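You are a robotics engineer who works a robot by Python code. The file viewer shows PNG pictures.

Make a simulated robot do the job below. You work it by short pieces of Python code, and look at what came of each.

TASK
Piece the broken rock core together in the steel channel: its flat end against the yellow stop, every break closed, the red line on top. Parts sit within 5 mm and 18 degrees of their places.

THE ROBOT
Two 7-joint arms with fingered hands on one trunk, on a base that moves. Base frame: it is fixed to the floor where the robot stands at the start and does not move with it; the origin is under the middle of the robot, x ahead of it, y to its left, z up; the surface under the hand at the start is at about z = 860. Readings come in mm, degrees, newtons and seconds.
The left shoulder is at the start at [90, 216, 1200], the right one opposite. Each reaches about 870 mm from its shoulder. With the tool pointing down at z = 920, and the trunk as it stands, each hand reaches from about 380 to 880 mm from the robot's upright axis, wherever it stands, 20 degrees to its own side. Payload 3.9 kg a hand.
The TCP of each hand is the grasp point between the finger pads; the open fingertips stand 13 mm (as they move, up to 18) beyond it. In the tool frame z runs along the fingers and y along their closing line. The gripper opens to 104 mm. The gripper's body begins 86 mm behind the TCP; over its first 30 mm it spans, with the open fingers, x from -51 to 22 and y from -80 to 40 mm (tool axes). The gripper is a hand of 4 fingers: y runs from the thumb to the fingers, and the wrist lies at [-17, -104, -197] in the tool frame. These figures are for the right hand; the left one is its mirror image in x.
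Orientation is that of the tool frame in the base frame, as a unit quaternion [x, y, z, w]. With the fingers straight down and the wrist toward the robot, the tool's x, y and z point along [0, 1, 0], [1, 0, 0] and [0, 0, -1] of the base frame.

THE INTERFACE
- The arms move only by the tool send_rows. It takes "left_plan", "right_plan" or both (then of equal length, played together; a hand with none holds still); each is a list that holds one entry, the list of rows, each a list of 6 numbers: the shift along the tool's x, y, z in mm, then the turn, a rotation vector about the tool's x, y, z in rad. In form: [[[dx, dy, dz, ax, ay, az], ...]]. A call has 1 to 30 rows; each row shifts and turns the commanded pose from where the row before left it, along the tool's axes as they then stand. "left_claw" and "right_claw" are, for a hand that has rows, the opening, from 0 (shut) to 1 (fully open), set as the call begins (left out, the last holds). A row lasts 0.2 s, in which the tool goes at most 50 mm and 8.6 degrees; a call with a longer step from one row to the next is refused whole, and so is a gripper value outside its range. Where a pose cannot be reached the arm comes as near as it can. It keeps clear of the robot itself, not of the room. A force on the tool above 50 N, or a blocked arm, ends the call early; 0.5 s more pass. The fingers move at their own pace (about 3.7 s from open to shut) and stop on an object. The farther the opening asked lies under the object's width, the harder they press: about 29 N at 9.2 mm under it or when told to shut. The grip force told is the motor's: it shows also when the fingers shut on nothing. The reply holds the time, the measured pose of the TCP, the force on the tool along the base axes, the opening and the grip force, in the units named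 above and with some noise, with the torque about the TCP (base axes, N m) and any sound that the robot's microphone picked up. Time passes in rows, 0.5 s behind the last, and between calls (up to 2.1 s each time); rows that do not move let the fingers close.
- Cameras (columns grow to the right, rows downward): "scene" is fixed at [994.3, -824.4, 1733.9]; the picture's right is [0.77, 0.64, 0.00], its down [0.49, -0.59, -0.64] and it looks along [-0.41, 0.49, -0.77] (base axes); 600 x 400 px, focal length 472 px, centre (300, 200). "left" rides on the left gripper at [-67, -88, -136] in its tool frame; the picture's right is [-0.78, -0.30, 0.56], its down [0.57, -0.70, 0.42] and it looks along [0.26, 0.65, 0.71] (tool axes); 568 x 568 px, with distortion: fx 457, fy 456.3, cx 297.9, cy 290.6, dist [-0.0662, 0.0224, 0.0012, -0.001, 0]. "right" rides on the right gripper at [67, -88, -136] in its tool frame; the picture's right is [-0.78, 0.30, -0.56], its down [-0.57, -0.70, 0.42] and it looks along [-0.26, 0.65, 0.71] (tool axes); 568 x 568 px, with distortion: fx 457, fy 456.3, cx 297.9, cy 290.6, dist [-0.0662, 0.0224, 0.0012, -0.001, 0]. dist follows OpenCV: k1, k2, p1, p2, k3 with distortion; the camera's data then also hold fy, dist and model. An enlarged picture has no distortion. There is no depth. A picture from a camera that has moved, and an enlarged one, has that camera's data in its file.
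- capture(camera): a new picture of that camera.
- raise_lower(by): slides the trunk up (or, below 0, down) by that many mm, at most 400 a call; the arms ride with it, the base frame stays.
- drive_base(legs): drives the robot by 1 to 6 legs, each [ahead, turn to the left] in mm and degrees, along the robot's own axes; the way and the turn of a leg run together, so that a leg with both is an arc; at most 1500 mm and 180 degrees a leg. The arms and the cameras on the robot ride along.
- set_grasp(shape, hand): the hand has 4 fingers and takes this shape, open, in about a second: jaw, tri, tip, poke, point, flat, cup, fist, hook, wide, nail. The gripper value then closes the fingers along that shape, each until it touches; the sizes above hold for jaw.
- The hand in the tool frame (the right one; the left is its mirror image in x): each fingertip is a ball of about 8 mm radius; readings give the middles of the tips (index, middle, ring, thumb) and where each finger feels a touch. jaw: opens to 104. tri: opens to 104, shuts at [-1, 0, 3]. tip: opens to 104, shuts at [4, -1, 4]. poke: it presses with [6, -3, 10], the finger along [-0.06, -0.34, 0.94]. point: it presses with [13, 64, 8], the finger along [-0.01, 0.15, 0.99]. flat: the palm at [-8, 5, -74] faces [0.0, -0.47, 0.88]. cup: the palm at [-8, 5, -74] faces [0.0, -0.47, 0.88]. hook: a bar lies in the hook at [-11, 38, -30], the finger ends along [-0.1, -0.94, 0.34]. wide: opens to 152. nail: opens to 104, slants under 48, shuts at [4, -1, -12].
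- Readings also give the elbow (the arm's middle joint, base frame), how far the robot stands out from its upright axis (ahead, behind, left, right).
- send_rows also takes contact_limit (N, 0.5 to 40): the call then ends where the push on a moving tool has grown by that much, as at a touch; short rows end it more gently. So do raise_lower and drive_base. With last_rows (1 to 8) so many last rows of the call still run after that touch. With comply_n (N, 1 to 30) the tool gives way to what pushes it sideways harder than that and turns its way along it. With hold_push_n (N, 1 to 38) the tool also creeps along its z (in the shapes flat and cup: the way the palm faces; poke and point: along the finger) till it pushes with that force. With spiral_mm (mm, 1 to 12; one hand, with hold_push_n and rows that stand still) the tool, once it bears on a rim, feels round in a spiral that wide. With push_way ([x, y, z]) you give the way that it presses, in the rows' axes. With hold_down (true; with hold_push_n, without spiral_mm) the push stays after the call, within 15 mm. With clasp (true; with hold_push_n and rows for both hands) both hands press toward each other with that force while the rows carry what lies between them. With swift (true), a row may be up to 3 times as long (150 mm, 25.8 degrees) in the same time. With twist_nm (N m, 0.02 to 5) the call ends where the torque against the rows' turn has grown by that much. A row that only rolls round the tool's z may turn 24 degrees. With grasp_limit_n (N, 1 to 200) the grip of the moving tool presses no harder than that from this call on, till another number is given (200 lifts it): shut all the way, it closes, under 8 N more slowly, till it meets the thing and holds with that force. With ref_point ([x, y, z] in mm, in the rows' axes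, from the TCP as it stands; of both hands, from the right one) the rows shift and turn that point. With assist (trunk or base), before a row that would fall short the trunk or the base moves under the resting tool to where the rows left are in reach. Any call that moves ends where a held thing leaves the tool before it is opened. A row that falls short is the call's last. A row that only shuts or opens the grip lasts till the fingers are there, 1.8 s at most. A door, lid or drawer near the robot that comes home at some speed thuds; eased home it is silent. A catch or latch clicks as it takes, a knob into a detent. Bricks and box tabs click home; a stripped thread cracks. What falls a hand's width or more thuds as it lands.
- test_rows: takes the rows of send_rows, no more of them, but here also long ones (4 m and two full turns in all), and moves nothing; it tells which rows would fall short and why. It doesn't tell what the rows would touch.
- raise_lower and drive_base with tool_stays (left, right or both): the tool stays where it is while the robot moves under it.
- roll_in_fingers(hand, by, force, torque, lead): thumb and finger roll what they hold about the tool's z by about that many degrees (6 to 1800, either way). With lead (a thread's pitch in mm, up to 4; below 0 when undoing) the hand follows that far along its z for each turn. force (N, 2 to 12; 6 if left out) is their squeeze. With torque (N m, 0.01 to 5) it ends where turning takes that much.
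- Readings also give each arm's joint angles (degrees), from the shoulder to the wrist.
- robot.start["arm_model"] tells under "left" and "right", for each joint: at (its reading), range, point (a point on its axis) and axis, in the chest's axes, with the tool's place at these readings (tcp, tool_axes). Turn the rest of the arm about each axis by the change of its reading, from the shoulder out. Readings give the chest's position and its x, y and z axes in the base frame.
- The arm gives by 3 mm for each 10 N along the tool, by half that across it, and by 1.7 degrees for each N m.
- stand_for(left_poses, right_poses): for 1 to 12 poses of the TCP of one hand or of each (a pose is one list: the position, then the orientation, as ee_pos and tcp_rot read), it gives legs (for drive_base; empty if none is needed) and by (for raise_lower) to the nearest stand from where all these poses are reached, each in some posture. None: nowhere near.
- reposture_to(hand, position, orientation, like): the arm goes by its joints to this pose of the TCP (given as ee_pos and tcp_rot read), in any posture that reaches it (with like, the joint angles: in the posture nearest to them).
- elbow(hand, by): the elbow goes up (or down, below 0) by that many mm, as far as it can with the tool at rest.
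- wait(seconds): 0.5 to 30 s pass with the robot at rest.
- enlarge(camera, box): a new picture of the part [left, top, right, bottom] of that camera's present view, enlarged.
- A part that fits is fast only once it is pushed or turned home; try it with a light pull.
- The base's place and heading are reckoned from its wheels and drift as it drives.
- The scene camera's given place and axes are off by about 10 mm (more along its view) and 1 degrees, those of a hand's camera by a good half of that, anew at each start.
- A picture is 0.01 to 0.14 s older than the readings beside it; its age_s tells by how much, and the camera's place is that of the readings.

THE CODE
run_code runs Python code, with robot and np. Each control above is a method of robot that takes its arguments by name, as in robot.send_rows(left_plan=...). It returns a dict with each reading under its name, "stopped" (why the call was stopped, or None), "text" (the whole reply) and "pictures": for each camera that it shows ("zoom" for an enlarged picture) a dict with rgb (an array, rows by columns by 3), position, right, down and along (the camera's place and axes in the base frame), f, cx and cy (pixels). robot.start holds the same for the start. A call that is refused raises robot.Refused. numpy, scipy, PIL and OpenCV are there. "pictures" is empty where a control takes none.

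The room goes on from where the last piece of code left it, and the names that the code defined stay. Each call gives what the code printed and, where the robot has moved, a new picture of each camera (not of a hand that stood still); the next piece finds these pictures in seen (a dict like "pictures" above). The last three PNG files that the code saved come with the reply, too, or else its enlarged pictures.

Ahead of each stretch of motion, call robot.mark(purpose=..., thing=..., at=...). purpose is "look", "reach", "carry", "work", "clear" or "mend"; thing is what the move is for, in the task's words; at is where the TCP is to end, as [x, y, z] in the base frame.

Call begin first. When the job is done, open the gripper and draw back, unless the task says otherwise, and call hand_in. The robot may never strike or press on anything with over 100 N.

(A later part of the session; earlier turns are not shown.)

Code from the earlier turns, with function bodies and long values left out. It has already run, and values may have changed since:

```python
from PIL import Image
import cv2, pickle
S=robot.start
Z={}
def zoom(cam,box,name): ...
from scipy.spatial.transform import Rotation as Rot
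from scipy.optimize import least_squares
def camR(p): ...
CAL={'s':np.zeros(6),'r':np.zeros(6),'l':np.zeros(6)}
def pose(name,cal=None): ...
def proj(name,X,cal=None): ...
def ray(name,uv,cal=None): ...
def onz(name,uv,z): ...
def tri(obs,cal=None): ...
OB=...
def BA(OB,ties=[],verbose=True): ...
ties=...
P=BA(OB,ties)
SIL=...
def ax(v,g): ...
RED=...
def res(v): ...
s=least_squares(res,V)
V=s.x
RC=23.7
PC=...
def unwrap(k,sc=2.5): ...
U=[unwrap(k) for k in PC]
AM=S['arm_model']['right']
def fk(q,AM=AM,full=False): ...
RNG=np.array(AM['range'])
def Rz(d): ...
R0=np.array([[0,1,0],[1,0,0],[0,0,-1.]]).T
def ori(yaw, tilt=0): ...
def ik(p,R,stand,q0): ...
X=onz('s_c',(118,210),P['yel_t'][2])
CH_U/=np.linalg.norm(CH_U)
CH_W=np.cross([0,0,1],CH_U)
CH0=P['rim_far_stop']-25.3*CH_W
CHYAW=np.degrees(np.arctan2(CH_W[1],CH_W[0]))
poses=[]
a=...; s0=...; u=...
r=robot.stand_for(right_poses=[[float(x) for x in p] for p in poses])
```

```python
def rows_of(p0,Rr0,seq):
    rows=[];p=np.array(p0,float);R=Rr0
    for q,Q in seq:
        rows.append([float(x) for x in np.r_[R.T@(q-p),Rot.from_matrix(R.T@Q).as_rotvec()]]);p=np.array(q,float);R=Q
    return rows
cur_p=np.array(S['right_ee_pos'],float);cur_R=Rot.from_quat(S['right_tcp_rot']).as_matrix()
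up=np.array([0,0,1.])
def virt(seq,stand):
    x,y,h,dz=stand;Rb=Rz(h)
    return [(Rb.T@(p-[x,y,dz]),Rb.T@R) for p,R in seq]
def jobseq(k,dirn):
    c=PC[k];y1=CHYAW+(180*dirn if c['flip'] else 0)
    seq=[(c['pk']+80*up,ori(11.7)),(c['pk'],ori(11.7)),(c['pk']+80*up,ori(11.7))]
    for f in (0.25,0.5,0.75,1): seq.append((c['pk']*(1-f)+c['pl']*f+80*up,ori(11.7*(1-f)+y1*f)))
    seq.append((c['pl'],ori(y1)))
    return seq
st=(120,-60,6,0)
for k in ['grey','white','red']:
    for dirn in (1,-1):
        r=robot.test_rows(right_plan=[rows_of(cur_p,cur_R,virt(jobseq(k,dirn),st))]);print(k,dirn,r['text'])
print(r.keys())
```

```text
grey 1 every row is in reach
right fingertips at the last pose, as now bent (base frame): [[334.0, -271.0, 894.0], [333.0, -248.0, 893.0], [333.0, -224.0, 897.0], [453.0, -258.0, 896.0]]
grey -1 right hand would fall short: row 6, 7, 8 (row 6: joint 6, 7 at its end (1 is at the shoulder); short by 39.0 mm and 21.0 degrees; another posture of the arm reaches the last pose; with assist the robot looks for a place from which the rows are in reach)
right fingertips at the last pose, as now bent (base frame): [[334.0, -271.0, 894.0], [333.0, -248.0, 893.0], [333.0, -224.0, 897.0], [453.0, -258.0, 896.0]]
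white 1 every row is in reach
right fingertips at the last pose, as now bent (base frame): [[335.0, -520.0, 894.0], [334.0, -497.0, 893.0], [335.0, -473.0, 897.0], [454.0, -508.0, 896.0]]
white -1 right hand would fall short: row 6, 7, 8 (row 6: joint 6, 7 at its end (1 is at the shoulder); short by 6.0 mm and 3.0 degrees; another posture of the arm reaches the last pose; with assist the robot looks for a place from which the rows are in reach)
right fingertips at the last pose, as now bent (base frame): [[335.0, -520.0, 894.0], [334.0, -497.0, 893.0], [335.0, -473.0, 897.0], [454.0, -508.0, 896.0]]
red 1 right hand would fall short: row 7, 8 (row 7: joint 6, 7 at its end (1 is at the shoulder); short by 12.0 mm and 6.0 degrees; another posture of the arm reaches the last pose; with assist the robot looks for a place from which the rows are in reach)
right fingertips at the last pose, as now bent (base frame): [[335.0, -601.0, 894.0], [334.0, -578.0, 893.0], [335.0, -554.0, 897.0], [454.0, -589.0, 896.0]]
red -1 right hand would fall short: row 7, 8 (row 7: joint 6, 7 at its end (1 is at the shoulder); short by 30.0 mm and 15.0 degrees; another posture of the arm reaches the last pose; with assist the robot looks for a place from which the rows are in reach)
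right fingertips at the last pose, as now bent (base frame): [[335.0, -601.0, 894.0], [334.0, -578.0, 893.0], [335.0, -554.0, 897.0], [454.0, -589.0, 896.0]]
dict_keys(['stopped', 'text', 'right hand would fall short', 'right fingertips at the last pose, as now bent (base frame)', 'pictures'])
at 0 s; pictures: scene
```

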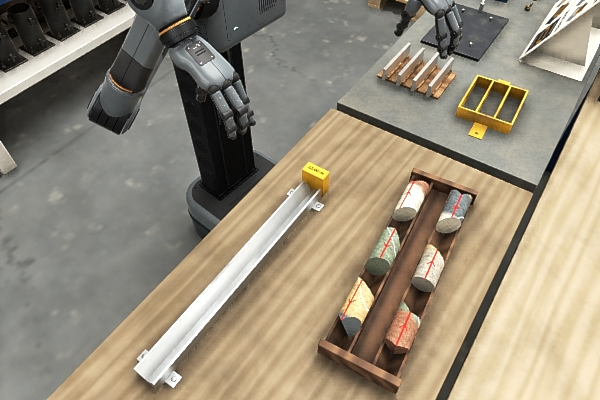

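```python
def short(r):
    t=r.get('right hand would fall short');return 'ok' if not t else str(t)[:110]
for st in [(125,14,6,0),(130,0,0,0),(130,-40,6,0),(130,-80,6,0),(130,-120,6,0),(130,-160,6,0),(130,-120,6,50),(130,-160,6,50),(130,-220,6,50),(130,-220,6,0),(110,-200,15,0),(110,-200,15,50)]:
    print(st)
    for k in PC:
        r=robot.test_rows(right_plan=[rows_of(cur_p,cur_R,virt(jobseq(k,1),st))])
        if short(r)!='ok': print('   ',k,short(r))
```

```text
(125, 14, 6, 0)
    white row 7, 8 (row 7: joint 6, 7 at its end (1 is at the shoulder); short by 6.0 mm and 2.0 degrees; another postur
    red row 4, 5, 6, 7, 8 (row 4: the arm is stretched; short by 12.0 mm and 6.0 degrees; another posture of the arm r
(130, 0, 0, 0)
    red row 4, 5, 6, 7, 8 (row 4: the arm is stretched; short by 14.0 mm and 7.0 degrees; another posture of the arm r
(130, -40, 6, 0)
    yellow row 7, 8 (row 7: joint 4, 6 at its end (1 is at the shoulder); short by 24.0 mm and 0.0 degrees; another postu
    red row 7, 8 (row 7: joint 6, 7 at its end (1 is at the shoulder); short by 21.0 mm and 10.0 degrees; another post
(130, -80, 6, 0)
    yellow row 7, 8 (row 7: joint 4 at its end (1 is at the shoulder); short by 53.0 mm and 1.0 degrees; another posture 
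(130, -120, 6, 0)
    yellow row 7, 8 (row 7: joint 4 at its end (1 is at the shoulder); short by 64.0 mm and 2.0 degrees; another posture 
    blue row 7 (row 7: joint 4, 6 at its end (1 is at the shoulder); short by 36.0 mm and 0.0 degrees; another posture 
(130, -160, 6, 0)
    yellow row 7, 8 (row 7: the arm would meet the robot's body; short by 39.0 mm and 1.0 degrees; another posture of the
    blue row 7, 8 (row 7: the arm would meet the robot's body; short by 38.0 mm and 0.0 degrees; another posture of the
(130, -120, 6, 50)
    yellow row 7, 8 (row 7: the arm would meet the robot's body; short by 27.0 mm and 1.0 degrees; another posture of the
(130, -160, 6, 50)
    yellow row 7, 8 (row 7: the arm would meet the robot's body; short by 27.0 mm and 1.0 degrees; another posture of the
    blue row 7 (row 7: the arm would meet the robot's body; short by 22.0 mm and 0.0 degrees; another posture of the ar
(130, -220, 6, 50)
    yellow row 7 (row 7: the arm would meet the robot's body; short by 13.0 mm and 0.0 degrees; another posture of the ar
    blue row 7, 8 (row 7: the arm would meet the robot's body; short by 25.0 mm and 0.0 degrees; another posture of the
(130, -220, 6, 0)
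    yellow row 7, 8 (row 7: the arm would meet the robot's body; short by 27.0 mm and 1.0 degrees; another posture of the
    blue row 1, 3, 4, 5, 6, 7, 8 (row 1: the arm would meet the other arm; short by 68.0 mm and 0.0 degrees; another po
(110, -200, 15, 0)
    yellow row 7, 8 (row 7: the arm would meet the robot's body; short by 49.0 mm and 1.0 degrees; another posture of the
    blue row 7, 8 (row 7: the arm would meet the robot's body; short by 60.0 mm and 0.0 degrees; another posture of the
(110, -200, 15, 50)
    yellow row 7, 8 (row 7: the arm would meet the robot's body; short by 42.0 mm and 1.0 degrees; another posture of the
    blue row 7, 8 (row 7: the arm would meet the robot's body; short by 49.0 mm and 0.0 degrees; another posture of the
at 0 s; pictures: scene
```

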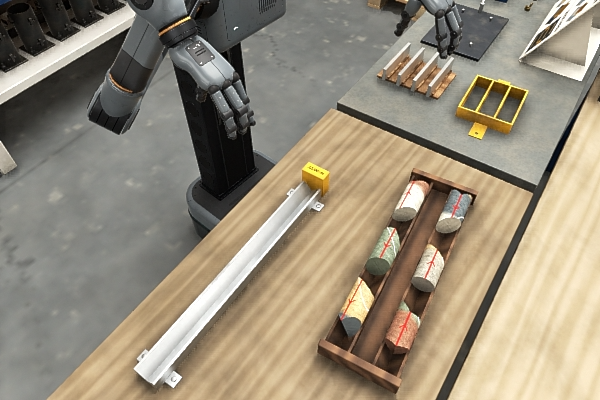

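```python
import time
TILT={'yellow':13,'white':13}
def jobseq(k,H=65):
    c=PC[k];y1=CHYAW+(180 if c['flip'] else 0);t=TILT.get(k,0)
    seq=[(c['pk']+H*up,ori(11.7,t)),(c['pk']-6*up,ori(11.7,t)),(c['pk']+H*up,ori(11.7,t))]
    pl=c['pl']+20*CH_U
    for f in (0.5,1): seq.append((c['pk']*(1-f)+pl*f+H*up,ori(11.7*(1-f)+y1*f,t*(1-2*f))))
    seq.append((pl-6*up,ori(y1,-t)))
    return seq
t0=time.time()
for st in [(x,y,h,dz) for (x,y,h) in [(100,-80,0),(100,-140,0),(120,-80,0),(120,-140,0),(120,-80,6),(120,-140,6),(100,-140,6)] for dz in (0,50,100)]:
    out=[]
    for k in PC:
        r=robot.test_rows(right_plan=[rows_of(cur_p,cur_R,virt(jobseq(k),st))])
        if short(r)!='ok': out.append(k+' '+short(r).replace('(1 is at the shoulder)','').split('; an')[0])
    print(st,out)
print(time.time()-t0)
```

```text
(100, -80, 0, 0) ['red row 4, 5, 6 (row 4: the arm is stretched; short by 86.0 mm and 40.0 degrees']
(100, -80, 0, 50) ['red row 2, 4, 5, 6 (row 2: the arm is stretched; short by 24.0 mm and 0.0 degrees']
(100, -80, 0, 100) ['red row 2, 3, 4, 5, 6 (row 2: the arm is stretched; short by 70.0 mm and 0.0 degrees']
(100, -140, 0, 0) ['blue row 1, 3 (row 1: the arm would meet the other arm; short by 12.0 mm and 0.0 degrees']
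(100, -140, 0, 50) []
(100, -140, 0, 100) ['red row 2, 4, 5 (row 2: the arm is stretched; short by 24.0 mm and 0.0 degrees']
(120, -80, 0, 0) ['red row 4, 5, 6 (row 4: the arm is stretched; short by 24.0 mm and 12.0 degrees']
(120, -80, 0, 50) ['red row 4, 5, 6 (row 4: the arm is stretched; short by 43.0 mm and 20.0 degrees']
(120, -80, 0, 100) ['red row 4, 5, 6 (row 4: the arm is stretched; short by 68.0 mm and 32.0 degrees']
(120, -140, 0, 0) ['blue row 1, 5 (row 1: the arm would meet the other arm; short by 37.0 mm and 1.0 degrees']
(120, -140, 0, 50) []
(120, -140, 0, 100) []
(120, -80, 6, 0) ['red row 5, 6 (row 5: joint 6, 7 at its end ; short by 12.0 mm and 6.0 degrees']
(120, -80, 6, 50) ['red row 5, 6 (row 5: joint 6, 7 at its end ; short by 9.0 mm and 4.0 degrees']
(120, -80, 6, 100) ['red row 4, 5, 6 (row 4: the arm is stretched; short by 15.0 mm and 8.0 degrees']
(120, -140, 6, 0) ['yellow row 5 (row 5: joint 4, 6 at its end ; short by 11.0 mm and 1.0 degrees']
(120, -140, 6, 50) []
(120, -140, 6, 100) []
(100, -140, 6, 0) []
(100, -140, 6, 50) []
(100, -140, 6, 100) []
10.748522281646729
at 0 s; pictures: scene
```

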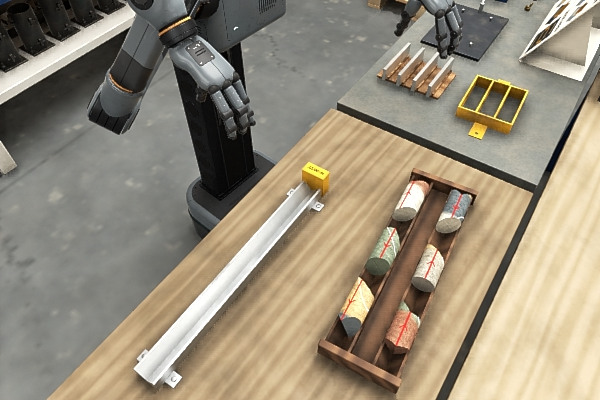

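```python
robot.mark(purpose='reach',thing='rock core pieces',at=[590,-507,1227])
r=robot.drive_base(legs=[[0,-56],[181,0],[0,62]]);print(r['text'])
r=robot.raise_lower(by=45);print(r['text'])
LAST=r
```

```text
t: 7.0
left_ee_pos: [696.7, -74.1, 1169.1]
left_tcp_rot: [0.681, 0.732, 0.0, 0.0]
left_contact_force: [-0.2, -0.5, 0.4]
left_torque: [0.01, -0.03, 0.0]
left_gripper_width: 103.8
left_grasp_force: 0.0
left_shape: jaw
left_fingertips: [[-11.1, 59.1, 2.8], [10.5, 59.5, 3.9], [34.6, 60.1, 0.2], [0.0, -59.7, 0.9]]
left_joint angles: [98.7, 53.3, -65.3, 84.9, -103.9, 84.4, -126.9]
left_elbow: [403.5, 215.3, 1292.3]
right_ee_pos: [574.2, -527.2, 1177.1]
right_tcp_rot: [0.681, 0.732, 0.0, 0.0]
right_contact_force: [-0.7, -0.3, -0.3]
right_torque: [0.02, 0.02, -0.01]
right_gripper_width: 103.8
right_grasp_force: 0.0
right_shape: jaw
right_fingertips: [[12.3, 58.6, 3.5], [-11.7, 60.1, 4.0], [-35.2, 59.3, 0.2], [-0.6, -59.9, 1.3]]
right_joint angles: [19.7, 62.4, 30.3, 126.8, 71.0, -114.0, 25.9]
right_elbow: [295.4, -622.2, 1074.8]
trunk travel left (down, up): [-630.0, 310.0]
robot x, y, heading: [93.1, -153.0, 4.2]
stands out: [682.0, 238.0, 412.0, 558.0]
chest position: [96.0, -152.3, 1176.5]
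chest axes: [[0.9974, 0.0721, -0.0001], [-0.0721, 0.9974, 0.0004], [0.0001, -0.0004, 1.0]]
t: 8.1
left_ee_pos: [696.8, -74.3, 1212.4]
left_tcp_rot: [0.681, 0.732, -0.001, -0.001]
left_contact_force: [-0.4, -0.5, -0.1]
left_torque: [0.03, 0.02, -0.01]
left_gripper_width: 103.8
left_grasp_force: 0.1
left_shape: jaw
left_fingertips: [[-11.1, 59.1, 2.8], [10.5, 59.5, 3.9], [34.6, 60.1, 0.2], [0.0, -59.7, 0.9]]
left_joint angles: [98.8, 53.4, -65.5, 84.9, -103.8, 84.3, -126.8]
left_elbow: [407.5, 212.9, 1336.6]
right_ee_pos: [573.8, -525.1, 1222.7]
right_tcp_rot: [0.681, 0.732, 0.0, 0.0]
right_contact_force: [0.4, 0.4, 0.3]
right_torque: [0.0, 0.01, 0.03]
right_gripper_width: 103.8
right_grasp_force: 0.1
right_shape: jaw
right_fingertips: [[12.3, 58.6, 3.5], [-11.7, 60.1, 4.0], [-35.2, 59.3, 0.2], [-0.6, -59.9, 1.3]]
right_joint angles: [19.6, 62.4, 30.4, 126.8, 71.0, -114.0, 25.9]
right_elbow: [293.0, -620.4, 1119.8]
trunk travel left (down, up): [-675.0, 265.0]
robot x, y, heading: [93.1, -153.0, 4.2]
stands out: [683.0, 238.0, 412.0, 558.0]
chest position: [96.7, -153.5, 1222.7]
chest axes: [[0.9974, 0.0715, -0.0006], [-0.0715, 0.9974, 0.0002], [0.0006, -0.0002, 1.0]]
at 8 s; pictures: scene, right, left
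```

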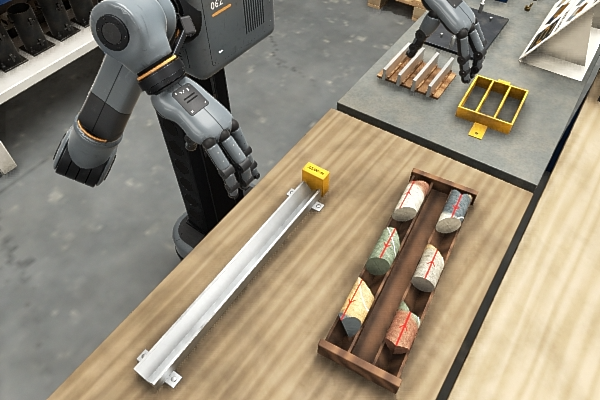

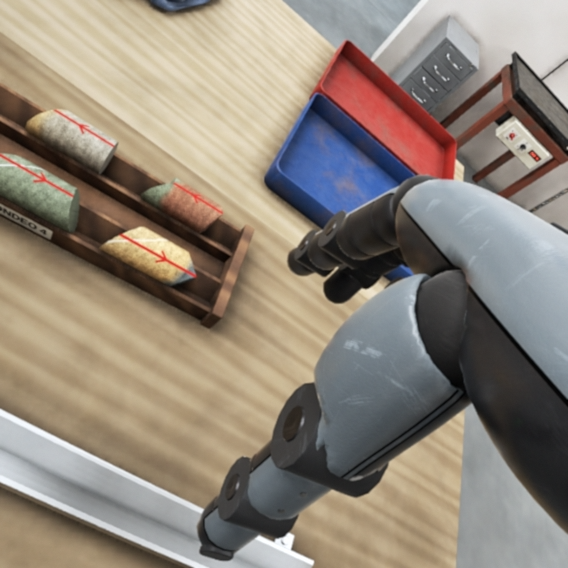

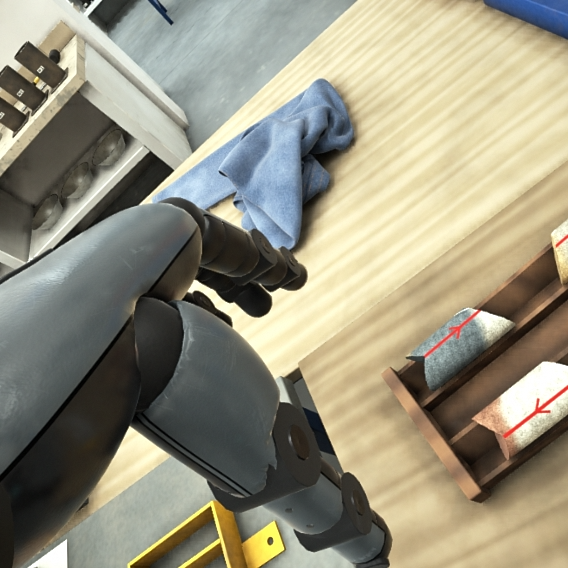

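```python
def zoom(cam,box,name,marks=None,save=True):
    r=robot.enlarge(camera=cam,box=[int(b) for b in box])
    p=r['pictures']['zoom']; Z[name]=p
    if save: Image.fromarray(p['rgb']).save(name+'.png')
    H,W=p['rgb'].shape[:2]
    for k,X in P.items():
        uv=proj(name,X)
        if 0<uv[0]<W and 0<uv[1]<H and save: print(name,k,uv)
    return p
zoom('right',[0,95,140,235],'r1a')
zoom('right',[95,165,235,305],'r1b')
zoom('left',[398,295,568,465],'l1a')
```

```text
r1a green_h [308.85 409.61]
r1a grey_h [228.24  67.07]
r1a grey_t [466.91 215.29]
r1a yel_t [493.77 560.38]
r1b yel_t [109.68 282.32]
r1b red_h [324.4   77.34]
r1b red_t [522.05 199.47]
l1a blue_t [ 78.83 202.6 ]
l1a blue_h [257.75  55.81]
l1a white_h [337.99 466.82]
at 8 s; pictures: r1a.png, r1b.png, l1a.png
```

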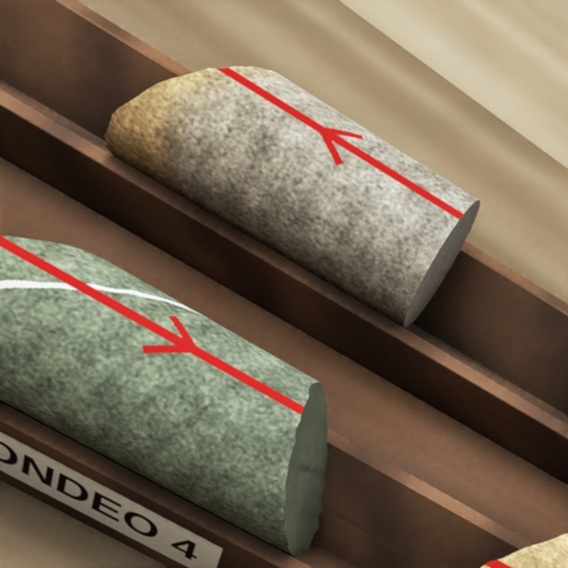

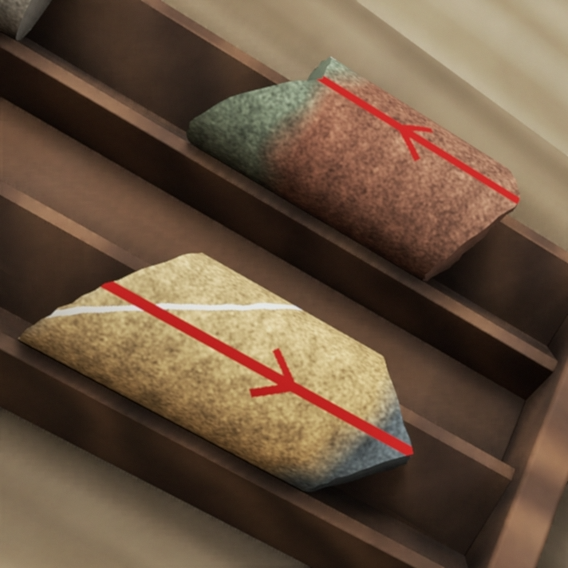

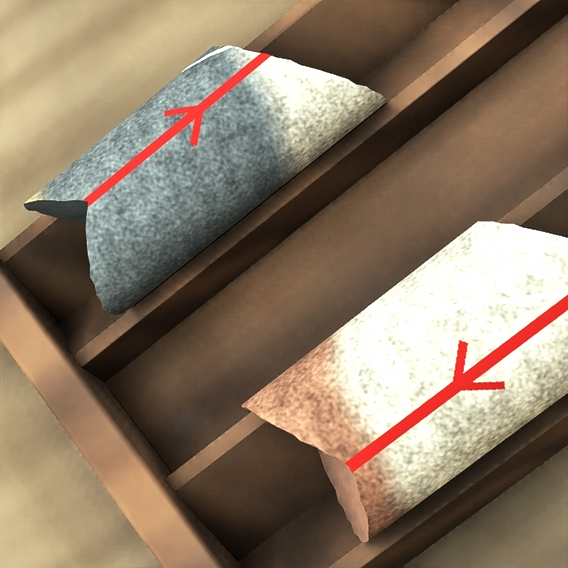

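```python
OLD=set(['r_a','r_b','r_c','r_stop','r_end','l_a','l_tr','r0','l0'])
CAL['d']=np.zeros(3)
def grp(name):
    if name[0]=='s': return None
    return name[0]+'0' if name in OLD else name.rstrip('abcdefgh')
def pose(name,cal=None):
    cal=cal or CAL
    p=Z[name]; c=cal[name[0]]
    if 'R' not in p: p['R']=camR(p)
    R=p['R']; o=np.array(p['position'])+R@c[:3]; R=R@Rot.from_rotvec(c[3:]).as_matrix()
    if name in OLD:
        d=cal['d'];Q=Rz(d[2]);o=Q@o+[d[0],d[1],0];R=Q@R
    g=grp(name)
    if g in cal: o=o+cal[g][:3];R=Rot.from_rotvec(cal[g][3:]).as_matrix()@R
    return o,R
def BA(OB,ties=[],verbose=True):
    keys=list(OB); X0=np.array([P[k] if k in P else tri(OB[k])[0] for k in keys])
    gs=sorted({grp(n) for k in keys for n,_ in OB[k]}-{None})
    blocks=[('s',[7,7,12,.012,.012,.012]),('r',[4,4,6,.007,.007,.007]),('l',[4,4,6,.007,.007,.007]),('d',[3,3,0.5])]+[(g,[.4,.4,.4,.001,.001,.001]) for g in gs]
    sig=np.concatenate([b for _,b in blocks]);N=len(sig)
    def unpack(v):
        cal={};i=0
        for n,b in blocks: cal[n]=v[i:i+len(b)];i+=len(b)
        return cal,v[N:].reshape(-1,3)
    byim={}
    for i,k in enumerate(keys):
        for n,uv in OB[k]: byim.setdefault(n,[]).append((i,uv))
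    def res(v):
        cal,X=unpack(v); r=[]
        for n,l in byim.items():
            r+=list(((np.atleast_2d(proj(n,X[[i for i,_ in l]],cal))-np.array([uv for _,uv in l]))/(1.3 if 'dist' not in Z[n] else 0.8)).ravel())
        r+=list(v[:N]/sig)
        PP=dict(zip(keys,X))
        for t in ties: r+=list(np.atleast_1d(t(PP)))
        return np.array(r)
    s=least_squares(res,np.r_[np.concatenate([CAL.get(n,np.zeros(len(b))) for n,b in blocks]),X0.ravel()],x_scale='jac')
    cal,X=unpack(s.x); sd=np.sqrt(np.diag(np.linalg.inv(s.jac.T@s.jac)));sc,sX=unpack(sd)
    for c in cal: CAL[c]=cal[c].copy()
    print('cost',s.cost,'drift',cal['d'])
    for c in 'srl': print(c,cal[c][:3],np.degrees(cal[c][3:]),'sd',sc[c][:3],np.degrees(sc[c][3:]))
    if verbose:
        for i,(k,x) in enumerate(zip(keys,X)): print(k,x,'sd',sX[i],[round(float(np.linalg.norm(proj(n,x)-uv)),1) for n,uv in OB[k]])
    return dict(zip(keys,X))
OB['green_h'].append(('r1a',(302,409)));OB['grey_h'].append(('r1a',(222,68)));OB['grey_t'].append(('r1a',(461,216)))
OB['yel_t'].append(('r1b',(104,285)));OB['red_h'].append(('r1b',(321,79)));OB['red_t'].append(('r1b',(518,201)))
OB['yel_h']=[('s_c',(118,210)),('r1b',(412,453))]
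OB['blue_t'].append(('l1a',(87,203)));OB['blue_h'].append(('l1a',(267,55)));OB['white_h'].append(('l1a',(349,468)))
ties.append(lambda P:(P['yel_h'][2]-P['yel_t'][2])/0.4)
ties.append(lambda P:(np.array([P[k][2] for k in ['blue_t','grey_t','red_t']])-P['green_t'][2])/0.4)
P=BA(OB,ties)

def cur():
    return np.array(LAST['right_ee_pos'],float),Rot.from_quat(LAST['right_tcp_rot']).as_matrix()
def par(p,R,yawnear=90):
    yaw=np.degrees(np.arctan2(R[1,0],R[0,0]))-90;yaw=(yaw-yawnear+180)%360-180+yawnear
    tilt=np.degrees(np.arcsin(R[2,1]));return np.r_[p,yaw,tilt]
from scipy.ndimage import gaussian_filter1d
def plan(wps,vmax=38,wmax=8.2,smooth=0.8,start=None):
    # wps: [x,y,z,yaw,tilt]; rounded corners, eased ends
    p0,Rr0=start or cur();W=np.array([par(p0,Rr0)]+[np.array(w,float) for w in wps])
    d=np.diff(W,axis=0);vm=np.broadcast_to(vmax,len(d))
    T=np.r_[0,np.cumsum(np.maximum(np.maximum(np.linalg.norm(d[:,:3],axis=1)/vm,np.linalg.norm(d[:,3:],axis=1)/wmax),1e-3))]
    pad=1.5*smooth;n=int(np.ceil(T[-1]+2*pad));tt=np.linspace(-pad-3,T[-1]+pad+3,2001)
    Y=gaussian_filter1d(np.stack([np.interp(tt,T,W[:,j]) for j in range(5)],1),smooth/(tt[1]-tt[0]),axis=0,mode='nearest',truncate=1.5)
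    ts=np.linspace(-pad,T[-1]+pad,n+1)[1:];Q=np.stack([np.interp(ts,tt,Y[:,j]) for j in range(5)],1);Q[-1]=W[-1]
    return rows_of(p0,Rr0,[(q[:3],ori(q[3],q[4])) for q in Q]),Q
def show(r):
    p,R=cur()
    print('t',r['t'],'stopped',r['stopped'],'| pose',par(p,R),'pitch',round(np.degrees(np.arcsin(R[2,0])),2))
    for k in r:
        if k not in('text','pictures','t','stopped','right_ee_pos','right_tcp_rot','stands out','chest axes','trunk travel left (down, up)','robot x, y, heading') and not k.startswith('left'): print('  ',k,r[k])
def send(rows,**kw):
    global LAST
    r=robot.send_rows(right_plan=[rows],**kw);LAST=r;show(r);return r
c=(P['grey_h']+P['grey_t'])/2-[0,0,23.7];print(c)
rows,Q=plan([np.r_[c+70*up,11.7,0]]);print(len(rows));print(robot.test_rows(right_plan=[rows])['text'])
```

```text
cost 16.40595412309888 drift [-1.26  0.08 -0.07]
s [-1.29 -0.1  10.4 ] [-0.68 -0.42 -0.4 ] sd [4.39 3.64 6.71] [0.13 0.23 0.23]
r [-0.81 -0.76 -0.57] [-0.45 -0.05 -0.43] sd [3.09 2.96 3.59] [0.21 0.18 0.19]
l [-0.96 -3.01 -6.04] [ 0.3  -0.02  0.09] sd [3.28 3.15 3.57] [0.3  0.33 0.27]
stop_ft [ 561.23 -236.13  918.9 ] sd [3.53 3.25 3.55] [0.1, 0.1]
rim_far_stop [ 557.63 -237.94  883.76] sd [3.57 3.27 3.68] [0.7, 0.5]
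tabF1a [ 581.19 -253.38  858.5 ] sd [3.57 3.23 3.8 ] [0.9, 0.5]
tabF1b [ 584.03 -275.93  858.32] sd [3.56 3.18 3.8 ] [0.6, 0.4]
tabN1b [ 490.2  -286.36  858.38] sd [3.66 3.22 3.81] [0.2, 0.1]
rim_far_end [ 617.   -777.87  883.76] sd [3.93 4.41 3.68] [0.3, 0.5]
rim_near_end [ 566.67 -783.39  883.86] sd [3.98 4.45 3.68] [0.5, 0.5]
v_end [ 591.99 -780.61  862.98] sd [3.97 4.43 3.8 ] [1.3, 1.2]
tabN2a [ 540.31 -744.53  857.98] sd [3.97 4.25 3.8 ] [1.8, 2.3]
tabN2b [ 543.36 -767.99  858.57] sd [4.01 4.38 3.8 ] [1.0, 0.8]
tabF2a [ 634.   -734.81  858.54] sd [3.87 4.18 3.8 ] [0.6, 0.9]
tabF2b [ 636.61 -757.95  858.49] sd [3.91 4.3  3.8 ] [0.3, 0.5]
blue_t [824.75 -72.57 920.02] sd [3.99 3.87 3.56] [0.9, 0.5, 0.3, 0.1]
blue_h [ 839.4  -143.21  919.97] sd [3.96 3.61 3.57] [0.6, 0.6, 0.2, 0.6]
white_h [ 721.85 -102.91  916.69] sd [3.69 3.66 3.53] [1.0, 0.4, 0.6, 0.4]
white_t [ 740.17 -190.7   916.76] sd [3.65 3.36 3.54] [1.1, 0.6]
green_t [ 763.45 -246.51  920.11] sd [3.62 3.22 3.55] [0.2, 0.2]
green_h [ 780.34 -326.9   920.22] sd [3.62 3.11 3.55] [0.6, 0.8, 1.3]
grey_h [ 858.14 -237.21  920.23] sd [3.92 3.34 3.58] [0.4, 0.5, 0.5]
grey_t [ 873.43 -309.74  920.16] sd [3.93 3.23 3.57] [0.2, 0.5, 0.5]
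yel_t [ 780.65 -389.21  917.1 ] sd [3.63 3.1  3.56] [0.5, 0.6, 0.4]
red_h [ 889.43 -389.17  920.07] sd [3.98 3.24 3.59] [0.4, 0.4, 0.5]
red_t [ 904.39 -459.35  920.  ] sd [4.04 3.34 3.58] [0.8, 0.4, 0.3]
yel_h [ 800.54 -482.7   917.17] sd [3.7  3.23 3.57] [0.4, 0.3]
[ 865.78 -273.47  896.49]
15
every row is in reach
right fingertips at the last pose, as now bent (base frame): [[921.0, -250.0, 964.0], [927.0, -272.0, 963.0], [932.0, -296.0, 967.0], [807.0, -286.0, 966.0]]
at 8 s; pictures: scene
```

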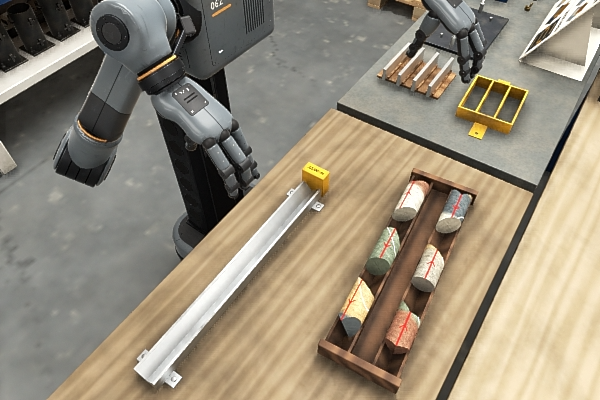

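```python
robot.mark(purpose='reach',thing='grey core piece with the flat end',at=[866,-273,897])
LAST=robot.set_grasp(shape='tri',hand='right');show(LAST)
rows,Q=plan([np.r_[c+65*up,11.7,0]])
r=send(rows,right_claw=0.70)
```

```text
t 9.0 stopped None | pose [ 573.4  -525.   1223.      4.13    0.  ] pitch 0.0
   right_contact_force [-0.1, 0.5, -1.3]
   right_torque [-0.01, 0.01, -0.01]
   right_gripper_width 104.3
   right_grasp_force 0.1
   right_shape tri
   right_fingertips [[12.3, 58.6, 3.5], [-11.7, 60.1, 4.0], [-30.3, -6.8, -51.4], [-0.6, -59.9, 1.3]]
   right_joint angles [19.6, 62.4, 30.4, 126.8, 71.0, -114.0, 25.9]
   right_elbow [293.0, -620.4, 1119.8]
   chest position [95.1, -153.4, 1222.0]
t 12.5 stopped None | pose [ 865.4  -274.2   960.5    11.36    0.  ] pitch 0.0
   right_contact_force [-0.3, -0.1, 0.8]
   right_torque [0.03, 0.0, 0.01]
   right_gripper_width 70.4
   right_grasp_force 0.0
   right_shape tri
   right_fingertips [[10.6, 44.2, 3.6], [-10.4, 43.5, 3.5], [-30.8, -7.5, -54.3], [0.3, -45.8, 2.8]]
   right_joint angles [54.7, 33.9, -41.2, 69.6, 41.1, -64.2, 29.6]
   right_elbow [447.4, -454.8, 1114.0]
   right joints allow a turn about the tool's z of [70.0, -50.0]
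   chest position [95.8, -153.5, 1222.0]
at 12 s; pictures: scene, right
```

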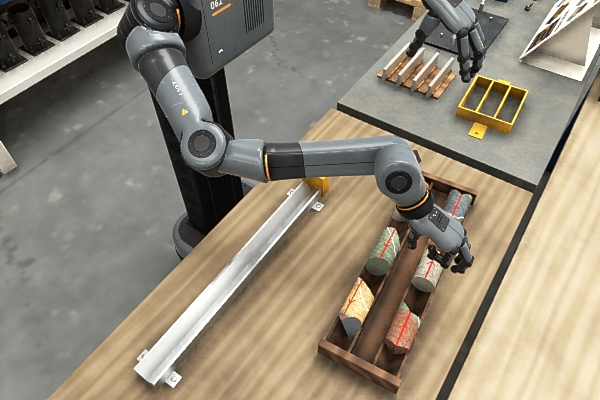

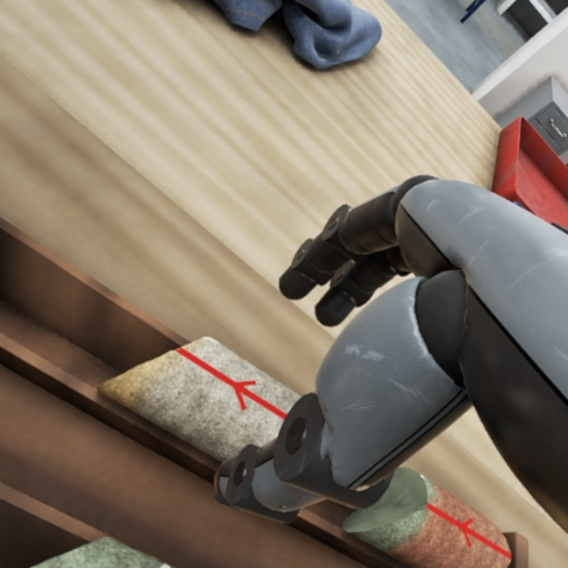

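```python
Z['r2']=seen['right']
zoom('right',[90,290,300,500],'r2a')
zoom('right',[340,378,530,568],'r2b')
p,R=cur()
zoom('scene',[400,225,490,285],'s2a')
for n in ['r2','s2a']:
    for t in LAST['right_fingertips']: print(n,proj(n,p+R@np.array(t)))
```

```text
r2a grey_h [261.18 180.64]
r2b red_h [283.47 402.65]
r2b red_t [537.21 560.54]
s2a grey_h [248.04 167.16]
s2a grey_t [168.07 355.33]
r2 [313.97 285.55]
r2 [349.17 313.47]
r2 [480.99 402.68]
r2 [261.15 498.24]
s2a [394.28 228.61]
s2a [369.84 282.82]
s2a [216.92 148.9 ]
s2a [ 84.24 126.68]
at 12 s; pictures: r2a.png, r2b.png, s2a.png
```

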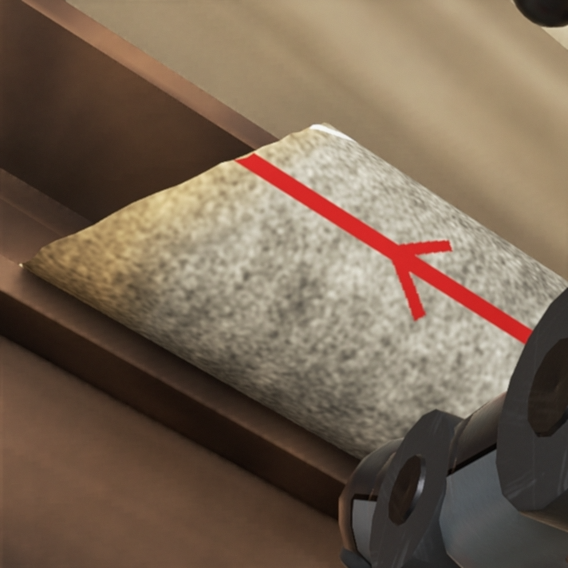

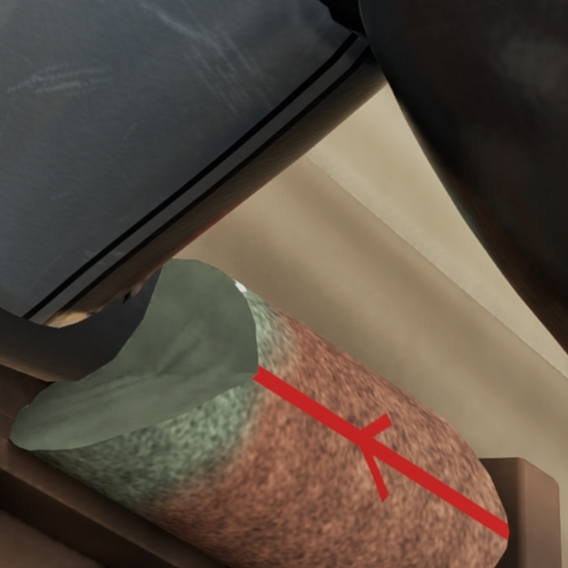

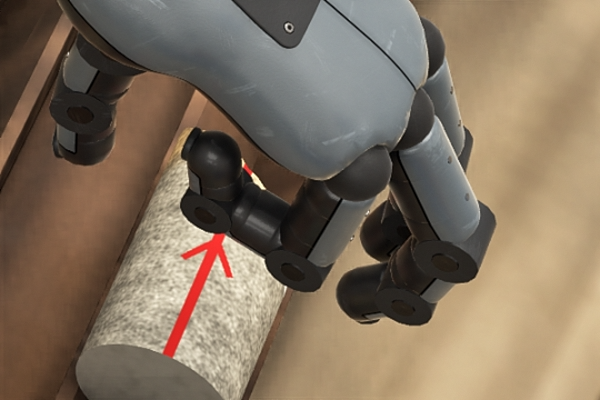

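```python
zoom('right',[265,245,365,345],'r2c')
zoom('right',[195,430,295,530],'r2d')
for n in ['r2c','r2d']:
    for t in LAST['right_fingertips']:
        X=p+R@np.array(t);print(n,proj(n,X),8*Z[n]['f']/np.linalg.norm(X-pose(n)[0]))
```

```text
r2c [277.61 230.25] 102.9831014626561
r2c [477.07 388.55] 99.73726141076634
r2c [1237.9   902.27] 136.22389371423893
r2c [ -23.16 1449.08] 129.06310654831307
r2d [ 666.28 -796.95] 99.76848950735638
r2d [ 859.51 -643.6 ] 96.62396817754433
r2d [1596.58 -145.91] 131.97167222244335
r2d [374.89 383.83] 125.03440864151351
at 12 s; pictures: r2c.png, r2d.png
```

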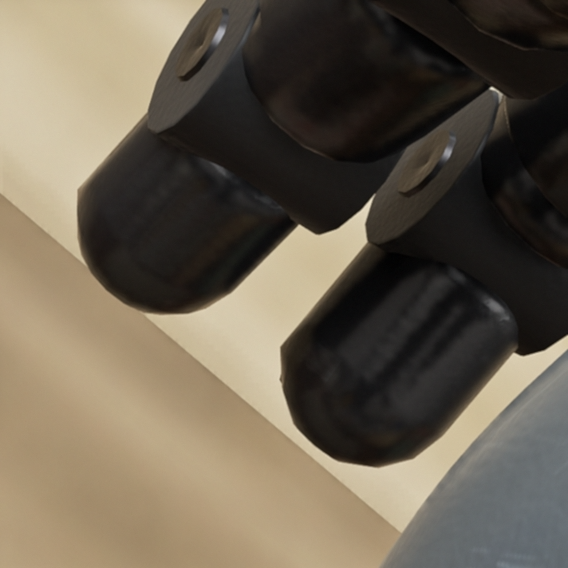

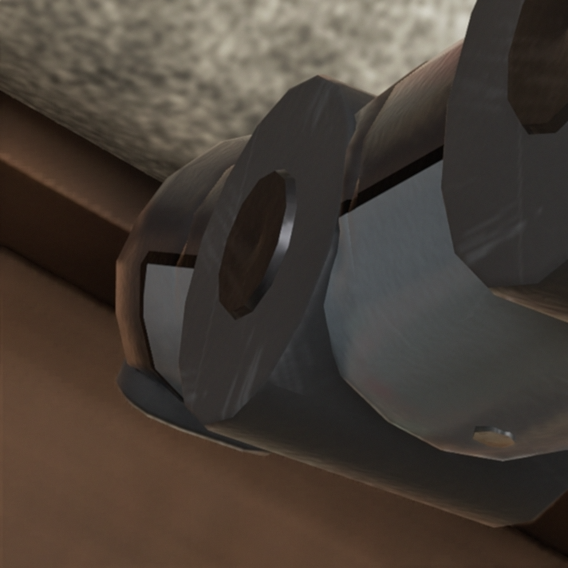

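```python
OB['grey_h'].append(('r2a',(243,157)));OB['red_h'].append(('r2b',(256,373)));OB['red_t'].append(('r2b',(508,533)))
OB['idx2']=[('s2a',(384,237)),('r2c',(172,220))];OB['mid2']=[('s2a',(360,294)),('r2c',(375,372))]
P=BA(OB,ties)
for k in ['idx2','mid2']: print(k,R.T@(P[k]-p))
print('thumb',R.T@(tri([('s2a',(83,139)),('r2d',(245,285))])[0]-p))
```

```text
cost 22.423837537826774 drift [-3.15  1.5  -0.08]
s [-1.02 -1.02  0.48] [-0.77 -0.46 -0.59] sd [4.28 3.31 3.72] [0.11 0.19 0.15]
r [ 0.74  0.97 -2.9 ] [-0.33 -0.16 -0.56] sd [2.89 2.82 3.22] [0.12 0.1  0.13]
l [-3.38 -1.48 -7.36] [ 0.17 -0.21  0.07] sd [3.   3.03 3.47] [0.27 0.31 0.25]
stop_ft [ 559.37 -233.96  915.11] sd [3.22 2.93 3.02] [0.3, 0.2]
rim_far_stop [ 555.74 -235.76  879.4 ] sd [3.23 2.95 3.01] [0.6, 0.4]
tabF1a [ 579.69 -251.31  853.76] sd [3.26 2.95 3.02] [0.9, 0.5]
tabF1b [ 582.64 -274.17  853.59] sd [3.27 2.96 3.02] [0.6, 0.4]
tabN1b [ 487.55 -285.07  853.61] sd [3.23 3.   3.03] [0.5, 0.2]
rim_far_end [ 617.49 -782.83  879.4 ] sd [3.77 3.39 3.  ] [0.3, 0.6]
rim_near_end [ 566.53 -788.59  879.49] sd [3.77 3.41 3.  ] [0.5, 0.5]
v_end [ 592.19 -785.7   858.31] sd [3.78 3.4  3.04] [1.3, 1.1]
tabN2a [ 539.72 -749.31  853.24] sd [3.72 3.36 3.02] [1.8, 2.3]
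tabN2b [ 542.89 -773.08  853.82] sd [3.75 3.39 3.02] [0.9, 0.8]
tabF2a [ 634.62 -739.14  853.81] sd [3.72 3.34 3.02] [0.6, 0.9]
tabF2b [ 637.34 -762.59  853.75] sd [3.75 3.37 3.02] [0.3, 0.5]
blue_t [825.88 -67.33 916.49] sd [3.34 2.9  2.93] [0.6, 0.5, 0.4, 0.1]
blue_h [ 840.86 -138.85  916.43] sd [3.35 2.92 2.93] [1.0, 0.6, 0.3, 0.5]
white_h [721.73 -98.38 913.05] sd [3.25 2.85 2.93] [1.1, 0.3, 0.7, 0.3]
white_t [ 740.52 -187.34  913.13] sd [3.29 2.89 2.94] [1.3, 0.6]
green_t [ 764.25 -243.83  916.54] sd [3.29 2.92 2.92] [0.3, 0.2]
green_h [ 781.57 -325.27  916.64] sd [3.32 2.96 2.93] [0.3, 0.9, 1.1]
grey_h [ 859.86 -234.38  916.83] sd [3.33 2.93 2.94] [1.7, 0.9, 0.4, 1.1]
grey_t [ 875.81 -307.55  916.65] sd [3.38 2.99 2.93] [0.7, 0.6, 0.5]
yel_t [ 782.08 -388.4   913.44] sd [3.37 2.99 2.94] [0.3, 0.5, 0.5]
red_h [ 892.32 -387.93  916.41] sd [3.42 3.04 2.92] [0.7, 0.2, 0.6, 0.1]
red_t [ 907.47 -458.97  916.33] sd [3.49 3.11 2.92] [1.1, 0.1, 0.3, 0.9]
yel_h [ 802.51 -482.99  913.51] sd [3.45 3.06 2.95] [0.5, 0.3]
idx2 [ 907.91 -251.55  947.76] sd [3.36 2.96 2.91] [0.9, 0.2]
mid2 [ 912.24 -273.01  947.8 ] sd [3.37 2.98 2.91] [2.0, 0.6]
idx2 [13.83 46.14 12.74]
mid2 [-8.06 46.15 12.7 ]
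thumb [  3.53 -42.99  13.22]
at 12 s; pictures: none, as the robot has not moved
```

```python
TIP2=[p+R@np.array(t) for t in LAST['right_fingertips']]
OB['thb2']=[('s2a',(83,139))];OB['rng2']=[('s2a',(213,157))];P['thb2']=TIP2[3];P['rng2']=TIP2[2]
ties.append(lambda P:np.r_[P['idx2']-TIP2[0],P['mid2']-TIP2[1],P['rng2']-TIP2[2],P['thb2']-TIP2[3]]/0.7)
P=BA(OB,ties)
c=(P['grey_h']+P['grey_t'])/2-[0,0,23.7];print(c)
```

```text
cost 29.400476015206852 drift [-2.66  1.09 -0.07]
s [-4.31 -5.48 -6.59] [-0.77 -0.46 -0.59] sd [3.07 1.65 1.97] [0.1  0.19 0.14]
r [ 6.85  0.53 -9.69] [-0.32 -0.12 -0.54] sd [0.78 0.77 0.96] [0.12 0.1  0.12]
l [ -4.59  -3.84 -14.58] [ 0.34 -0.24  0.01] sd [2.49 2.33 2.08] [0.25 0.29 0.25]
stop_ft [ 557.69 -237.12  923.86] sd [0.87 1.01 0.98] [0.2, 0.1]
rim_far_stop [ 554.08 -238.92  888.16] sd [0.87 1.05 0.91] [0.7, 0.4]
tabF1a [ 578.03 -254.47  862.53] sd [0.85 1.   0.93] [1.0, 0.5]
tabF1b [ 580.97 -277.31  862.36] sd [0.85 0.98 0.93] [0.5, 0.3]
tabN1b [ 485.93 -288.2   862.38] sd [0.95 1.18 0.96] [0.4, 0.2]
rim_far_end [ 615.79 -785.74  888.15] sd [1.61 1.33 0.9 ] [0.3, 0.5]
rim_near_end [ 564.85 -791.49  888.24] sd [1.66 1.4  0.91] [0.5, 0.4]
v_end [ 590.5  -788.6   867.07] sd [1.64 1.37 1.  ] [1.3, 1.2]
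tabN2a [ 538.06 -752.21  861.99] sd [1.6  1.38 0.94] [1.8, 2.3]
tabN2b [ 541.22 -775.98  862.58] sd [1.65 1.42 0.94] [0.9, 0.8]
tabF2a [ 632.91 -742.06  862.58] sd [1.5  1.24 0.92] [0.7, 1.0]
tabF2b [ 635.63 -765.51  862.52] sd [1.56 1.28 0.92] [0.4, 0.6]
blue_t [824.05 -70.65 925.3 ] sd [0.85 0.75 0.64] [0.6, 0.7, 0.4, 0.1]
blue_h [ 839.03 -142.06  925.23] sd [0.74 0.66 0.67] [0.9, 0.6, 0.3, 0.3]
white_h [ 720.09 -101.58  921.77] sd [0.82 0.8  0.73] [1.2, 0.2, 0.8, 0.3]
white_t [ 738.78 -190.52  921.87] sd [0.72 0.71 0.73] [1.3, 0.6]
green_t [ 762.48 -247.01  925.35] sd [0.62 0.63 0.6 ] [0.3, 0.1]
green_h [ 779.8  -328.4   925.44] sd [0.57 0.57 0.65] [0.3, 0.9, 1.2]
grey_h [ 858.12 -237.59  925.67] sd [0.51 0.47 0.63] [1.5, 0.9, 0.5, 1.1]
grey_t [ 874.02 -310.71  925.48] sd [0.55 0.53 0.62] [0.7, 0.6, 0.5]
yel_t [ 780.31 -391.5   922.22] sd [0.66 0.58 0.72] [0.3, 0.5, 0.5]
red_h [ 890.54 -391.05  925.22] sd [0.61 0.55 0.61] [0.7, 0.2, 0.7, 0.1]
red_t [ 905.67 -462.07  925.14] sd [0.74 0.64 0.61] [1.0, 0.2, 0.3, 0.9]
yel_h [ 800.73 -486.06  922.28] sd [0.8  0.67 0.76] [0.5, 0.3]
idx2 [ 906.14 -254.79  956.57] sd [0.43 0.43 0.49] [1.0, 0.3]
mid2 [ 910.33 -276.18  956.73] sd [0.43 0.43 0.49] [2.2, 0.6]
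thb2 [ 820.86 -283.21  957.41] sd [0.47 0.55 0.63] [0.6]
rng2 [ 863.96 -305.39 1015.17] sd [0.46 0.54 0.62] [0.6]
[ 866.07 -274.15  901.87]
at 12 s; pictures: none, as the robot has not moved
```

```python
s=least_squares(res,V);V=s.x;print(V,np.degrees(V[2]));RC=23.8;TYAW=np.degrees(V[2])
KEY={'grey':'grey','yellow':'yel','blue':'blue','white':'white','red':'red','green':'green'}
def upd():
    global CH_U,CH_W,CH0,CHYAW
    CH_U=P['rim_far_end']-P['rim_far_stop'];CH_U[2]=0;CH_U/=np.linalg.norm(CH_U);CH_W=np.cross([0,0,1],CH_U)
    CH0=P['rim_far_stop']-25.6*CH_W;CH0[2]=901.2;CHYAW=np.degrees(np.arctan2(CH_W[1],CH_W[0]));print(CH0,CHYAW)
    s0=0
    for k,c in PC.items():
        a,u=ax(V,c['g']);w=np.cross(up,u);t=P[KEY[k]+'_t']-a;h=P[KEY[k]+'_h']-a
        c['st']=t@u;c['sh']=h@u;c['roll']=np.degrees(np.arctan2((t+h)@w,(t+h)[2]))
        L=abs(c['sh']-c['st']);sg=np.sign(c['sh']-c['st']);c['L']=L;c['s0']=s0
        c['gs']=GS[k];c['pk']=a+u*(c['st']+sg*c['gs']);c['pl']=CH0+CH_U*(s0+c['gs']);s0+=L
        print(k,round(L,1),round(c['roll'],1),c['pk'],c['pl'])
GS={'grey':39,'yellow':45,'blue':34,'white':51,'red':45,'green':48}
upd()
TW=np.array([np.cos(V[2]),np.sin(V[2]),0])
g=PC['grey']['pk']+0.7*TW+2.5*up
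rows,Q=plan([np.r_[g,TYAW,0]],vmax=20)
r=send(rows)
r=send([[0]*6]*2,right_claw=0.0,grasp_limit_n=20)
```

```text
[762.85 861.42   0.21 901.79  23.69] 11.911344700909323
[ 528.64 -241.79  901.2 ] 6.4385986512610245
grey 74.8 -1.0 [ 866.17 -272.51  901.79] [ 533.02 -280.54  901.2 ]
yellow 96.7 -30.2 [ 801.46 -433.03  901.79] [ 542.08 -360.87  901.2 ]
blue 73.0 1.0 [ 830.62 -104.01  901.79] [ 551.7  -446.07  901.2 ]
white 90.9 -29.3 [ 739.29 -138.29  901.79] [ 561.78 -535.46  901.2 ]
red 72.6 -1.3 [ 896.84 -417.95  901.79] [ 571.3  -619.81  901.2 ]
green 83.2 0.8 [ 772.14 -294.03  901.79] [ 579.78 -694.95  901.2 ]
t 13.9 stopped None | pose [ 867.8  -270.4   905.4    12.34   -0.16] pitch 0.02
   right_contact_force [-1.0, 0.3, 0.2]
   right_torque [0.0, 0.02, 0.04]
   right_gripper_width 70.4
   right_grasp_force 0.0
   right_shape tri
   right_fingertips [[10.6, 44.2, 3.6], [-10.4, 43.5, 3.5], [-30.8, -7.5, -54.3], [0.3, -45.8, 2.8]]
   right_joint angles [52.8, 30.4, -43.2, 63.3, 39.6, -57.4, 27.8]
   right_elbow [441.3, -440.6, 1096.4]
   right joints allow a turn about the tool's z of [70.0, -40.0]
   chest position [96.1, -153.4, 1222.0]
t 16.2 stopped None | pose [ 867.3  -270.7   905.3    12.25   -0.16] pitch 0.02
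   right_contact_force [1.0, 0.4, 1.0]
   right_mean force [0.24, 0.33, 0.28]
   right_torque [0.02, 0.01, -0.01]
   right_gripper_width 38.7
   right_grasp_force 20.1
   right_shape tri
   right_fingertips [[8.4, 27.8, 3.4], [-11.2, 26.9, 3.5], [-30.0, -6.8, -61.2], [0.4, -31.4, 2.8]]
   right_touch [[8.6, 22.0, 3.9], [-11.9, 21.4, 4.4], None, [0.7, -25.1, 2.6]]
   right_joint angles [52.6, 30.5, -43.2, 63.5, 39.5, -57.4, 27.9]
   right_elbow [445.1, -441.5, 1094.4]
   right joints allow a turn about the tool's z of [70.0, -40.0]
   chest position [96.1, -153.2, 1222.0]
at 16 s; pictures: scene, right
```

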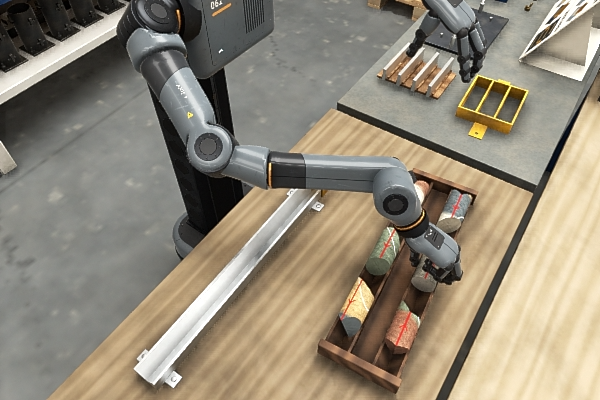

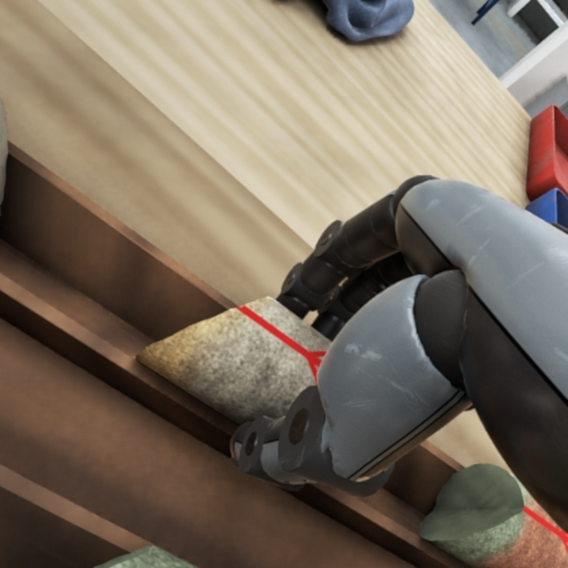

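```python
CMD=[np.array([867.4,-271.0,905.3]),ori(12.27,-0.05)]
def send(rows,quiet=False,**kw):
    global LAST
    r=robot.send_rows(right_plan=[rows],**kw);LAST=r
    if r['stopped']: CMD[0],CMD[1]=cur()
    else:
        for w in rows:
            CMD[0]=CMD[0]+CMD[1]@np.array(w[:3]);CMD[1]=CMD[1]@Rot.from_rotvec(w[3:]).as_matrix()
    show(r);print('   cmd',par(*CMD));return r
def go(wps,vmax=38,smooth=0.8,test=True,wmax=8.2,**kw):
    rows,Q=plan(wps,vmax=vmax,smooth=smooth,wmax=wmax,start=(CMD[0],CMD[1]));print('rows',len(rows))
    if test:
        t=robot.test_rows(right_plan=[rows])
        if short(t)!='ok': raise RuntimeError(t['text'])
    return send(rows,**kw)
p,R=cur();HOLD=R.T@(PC['grey']['pk']-p);print(HOLD)
zoom('right',[130,260,340,470],'r3a')
c=PC['grey'];Rp=ori(CHYAW+180);tgt=c['pl']-Rp@HOLD;print(tgt)
robot.mark(purpose='carry',thing='grey core piece with the flat end',at=[float(x) for x in tgt])
t1=tgt+16*CH_U
r=go([np.r_[p+45*up,12.27,0],np.r_[p+75*up-15*TW,24,0],np.r_[t1+70*up+25*CH_W,CHYAW+165,0],np.r_[t1+25*up,CHYAW+180,0]],vmax=[22,30,38,25])
```

```text
[-1.53 -1.48  3.52]
r3a grey_h [294.86 119.52]
[ 531.71 -282.23  904.72]
rows 26
t 21.7 stopped None | pose [ 533.8  -298.5   930.2   186.49    0.14] pitch -0.33
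   right_contact_force [-0.2, 0.7, -3.0]
   right_torque [0.0, 0.02, -0.01]
   right_gripper_width 38.1
   right_grasp_force 19.9
   right_shape tri
   right_fingertips [[8.4, 27.8, 3.4], [-11.2, 26.9, 3.5], [-30.1, -3.7, -63.6], [0.4, -31.4, 2.8]]
   right_touch [[9.8, 21.9, 4.3], [-10.7, 20.7, 3.5], None, [-0.5, -25.8, 3.1]]
   right_joint angles [61.4, 59.3, -65.1, 109.8, 112.5, -104.4, -117.5]
   right_elbow [421.4, -545.3, 1187.7]
   right joints allow a turn about the tool's z of [140.0, -70.0]
   chest position [95.5, -153.3, 1221.0]
   cmd [ 533.51 -298.13  929.72  186.44    0.  ]
at 22 s; pictures: scene, right, r3a.png
```

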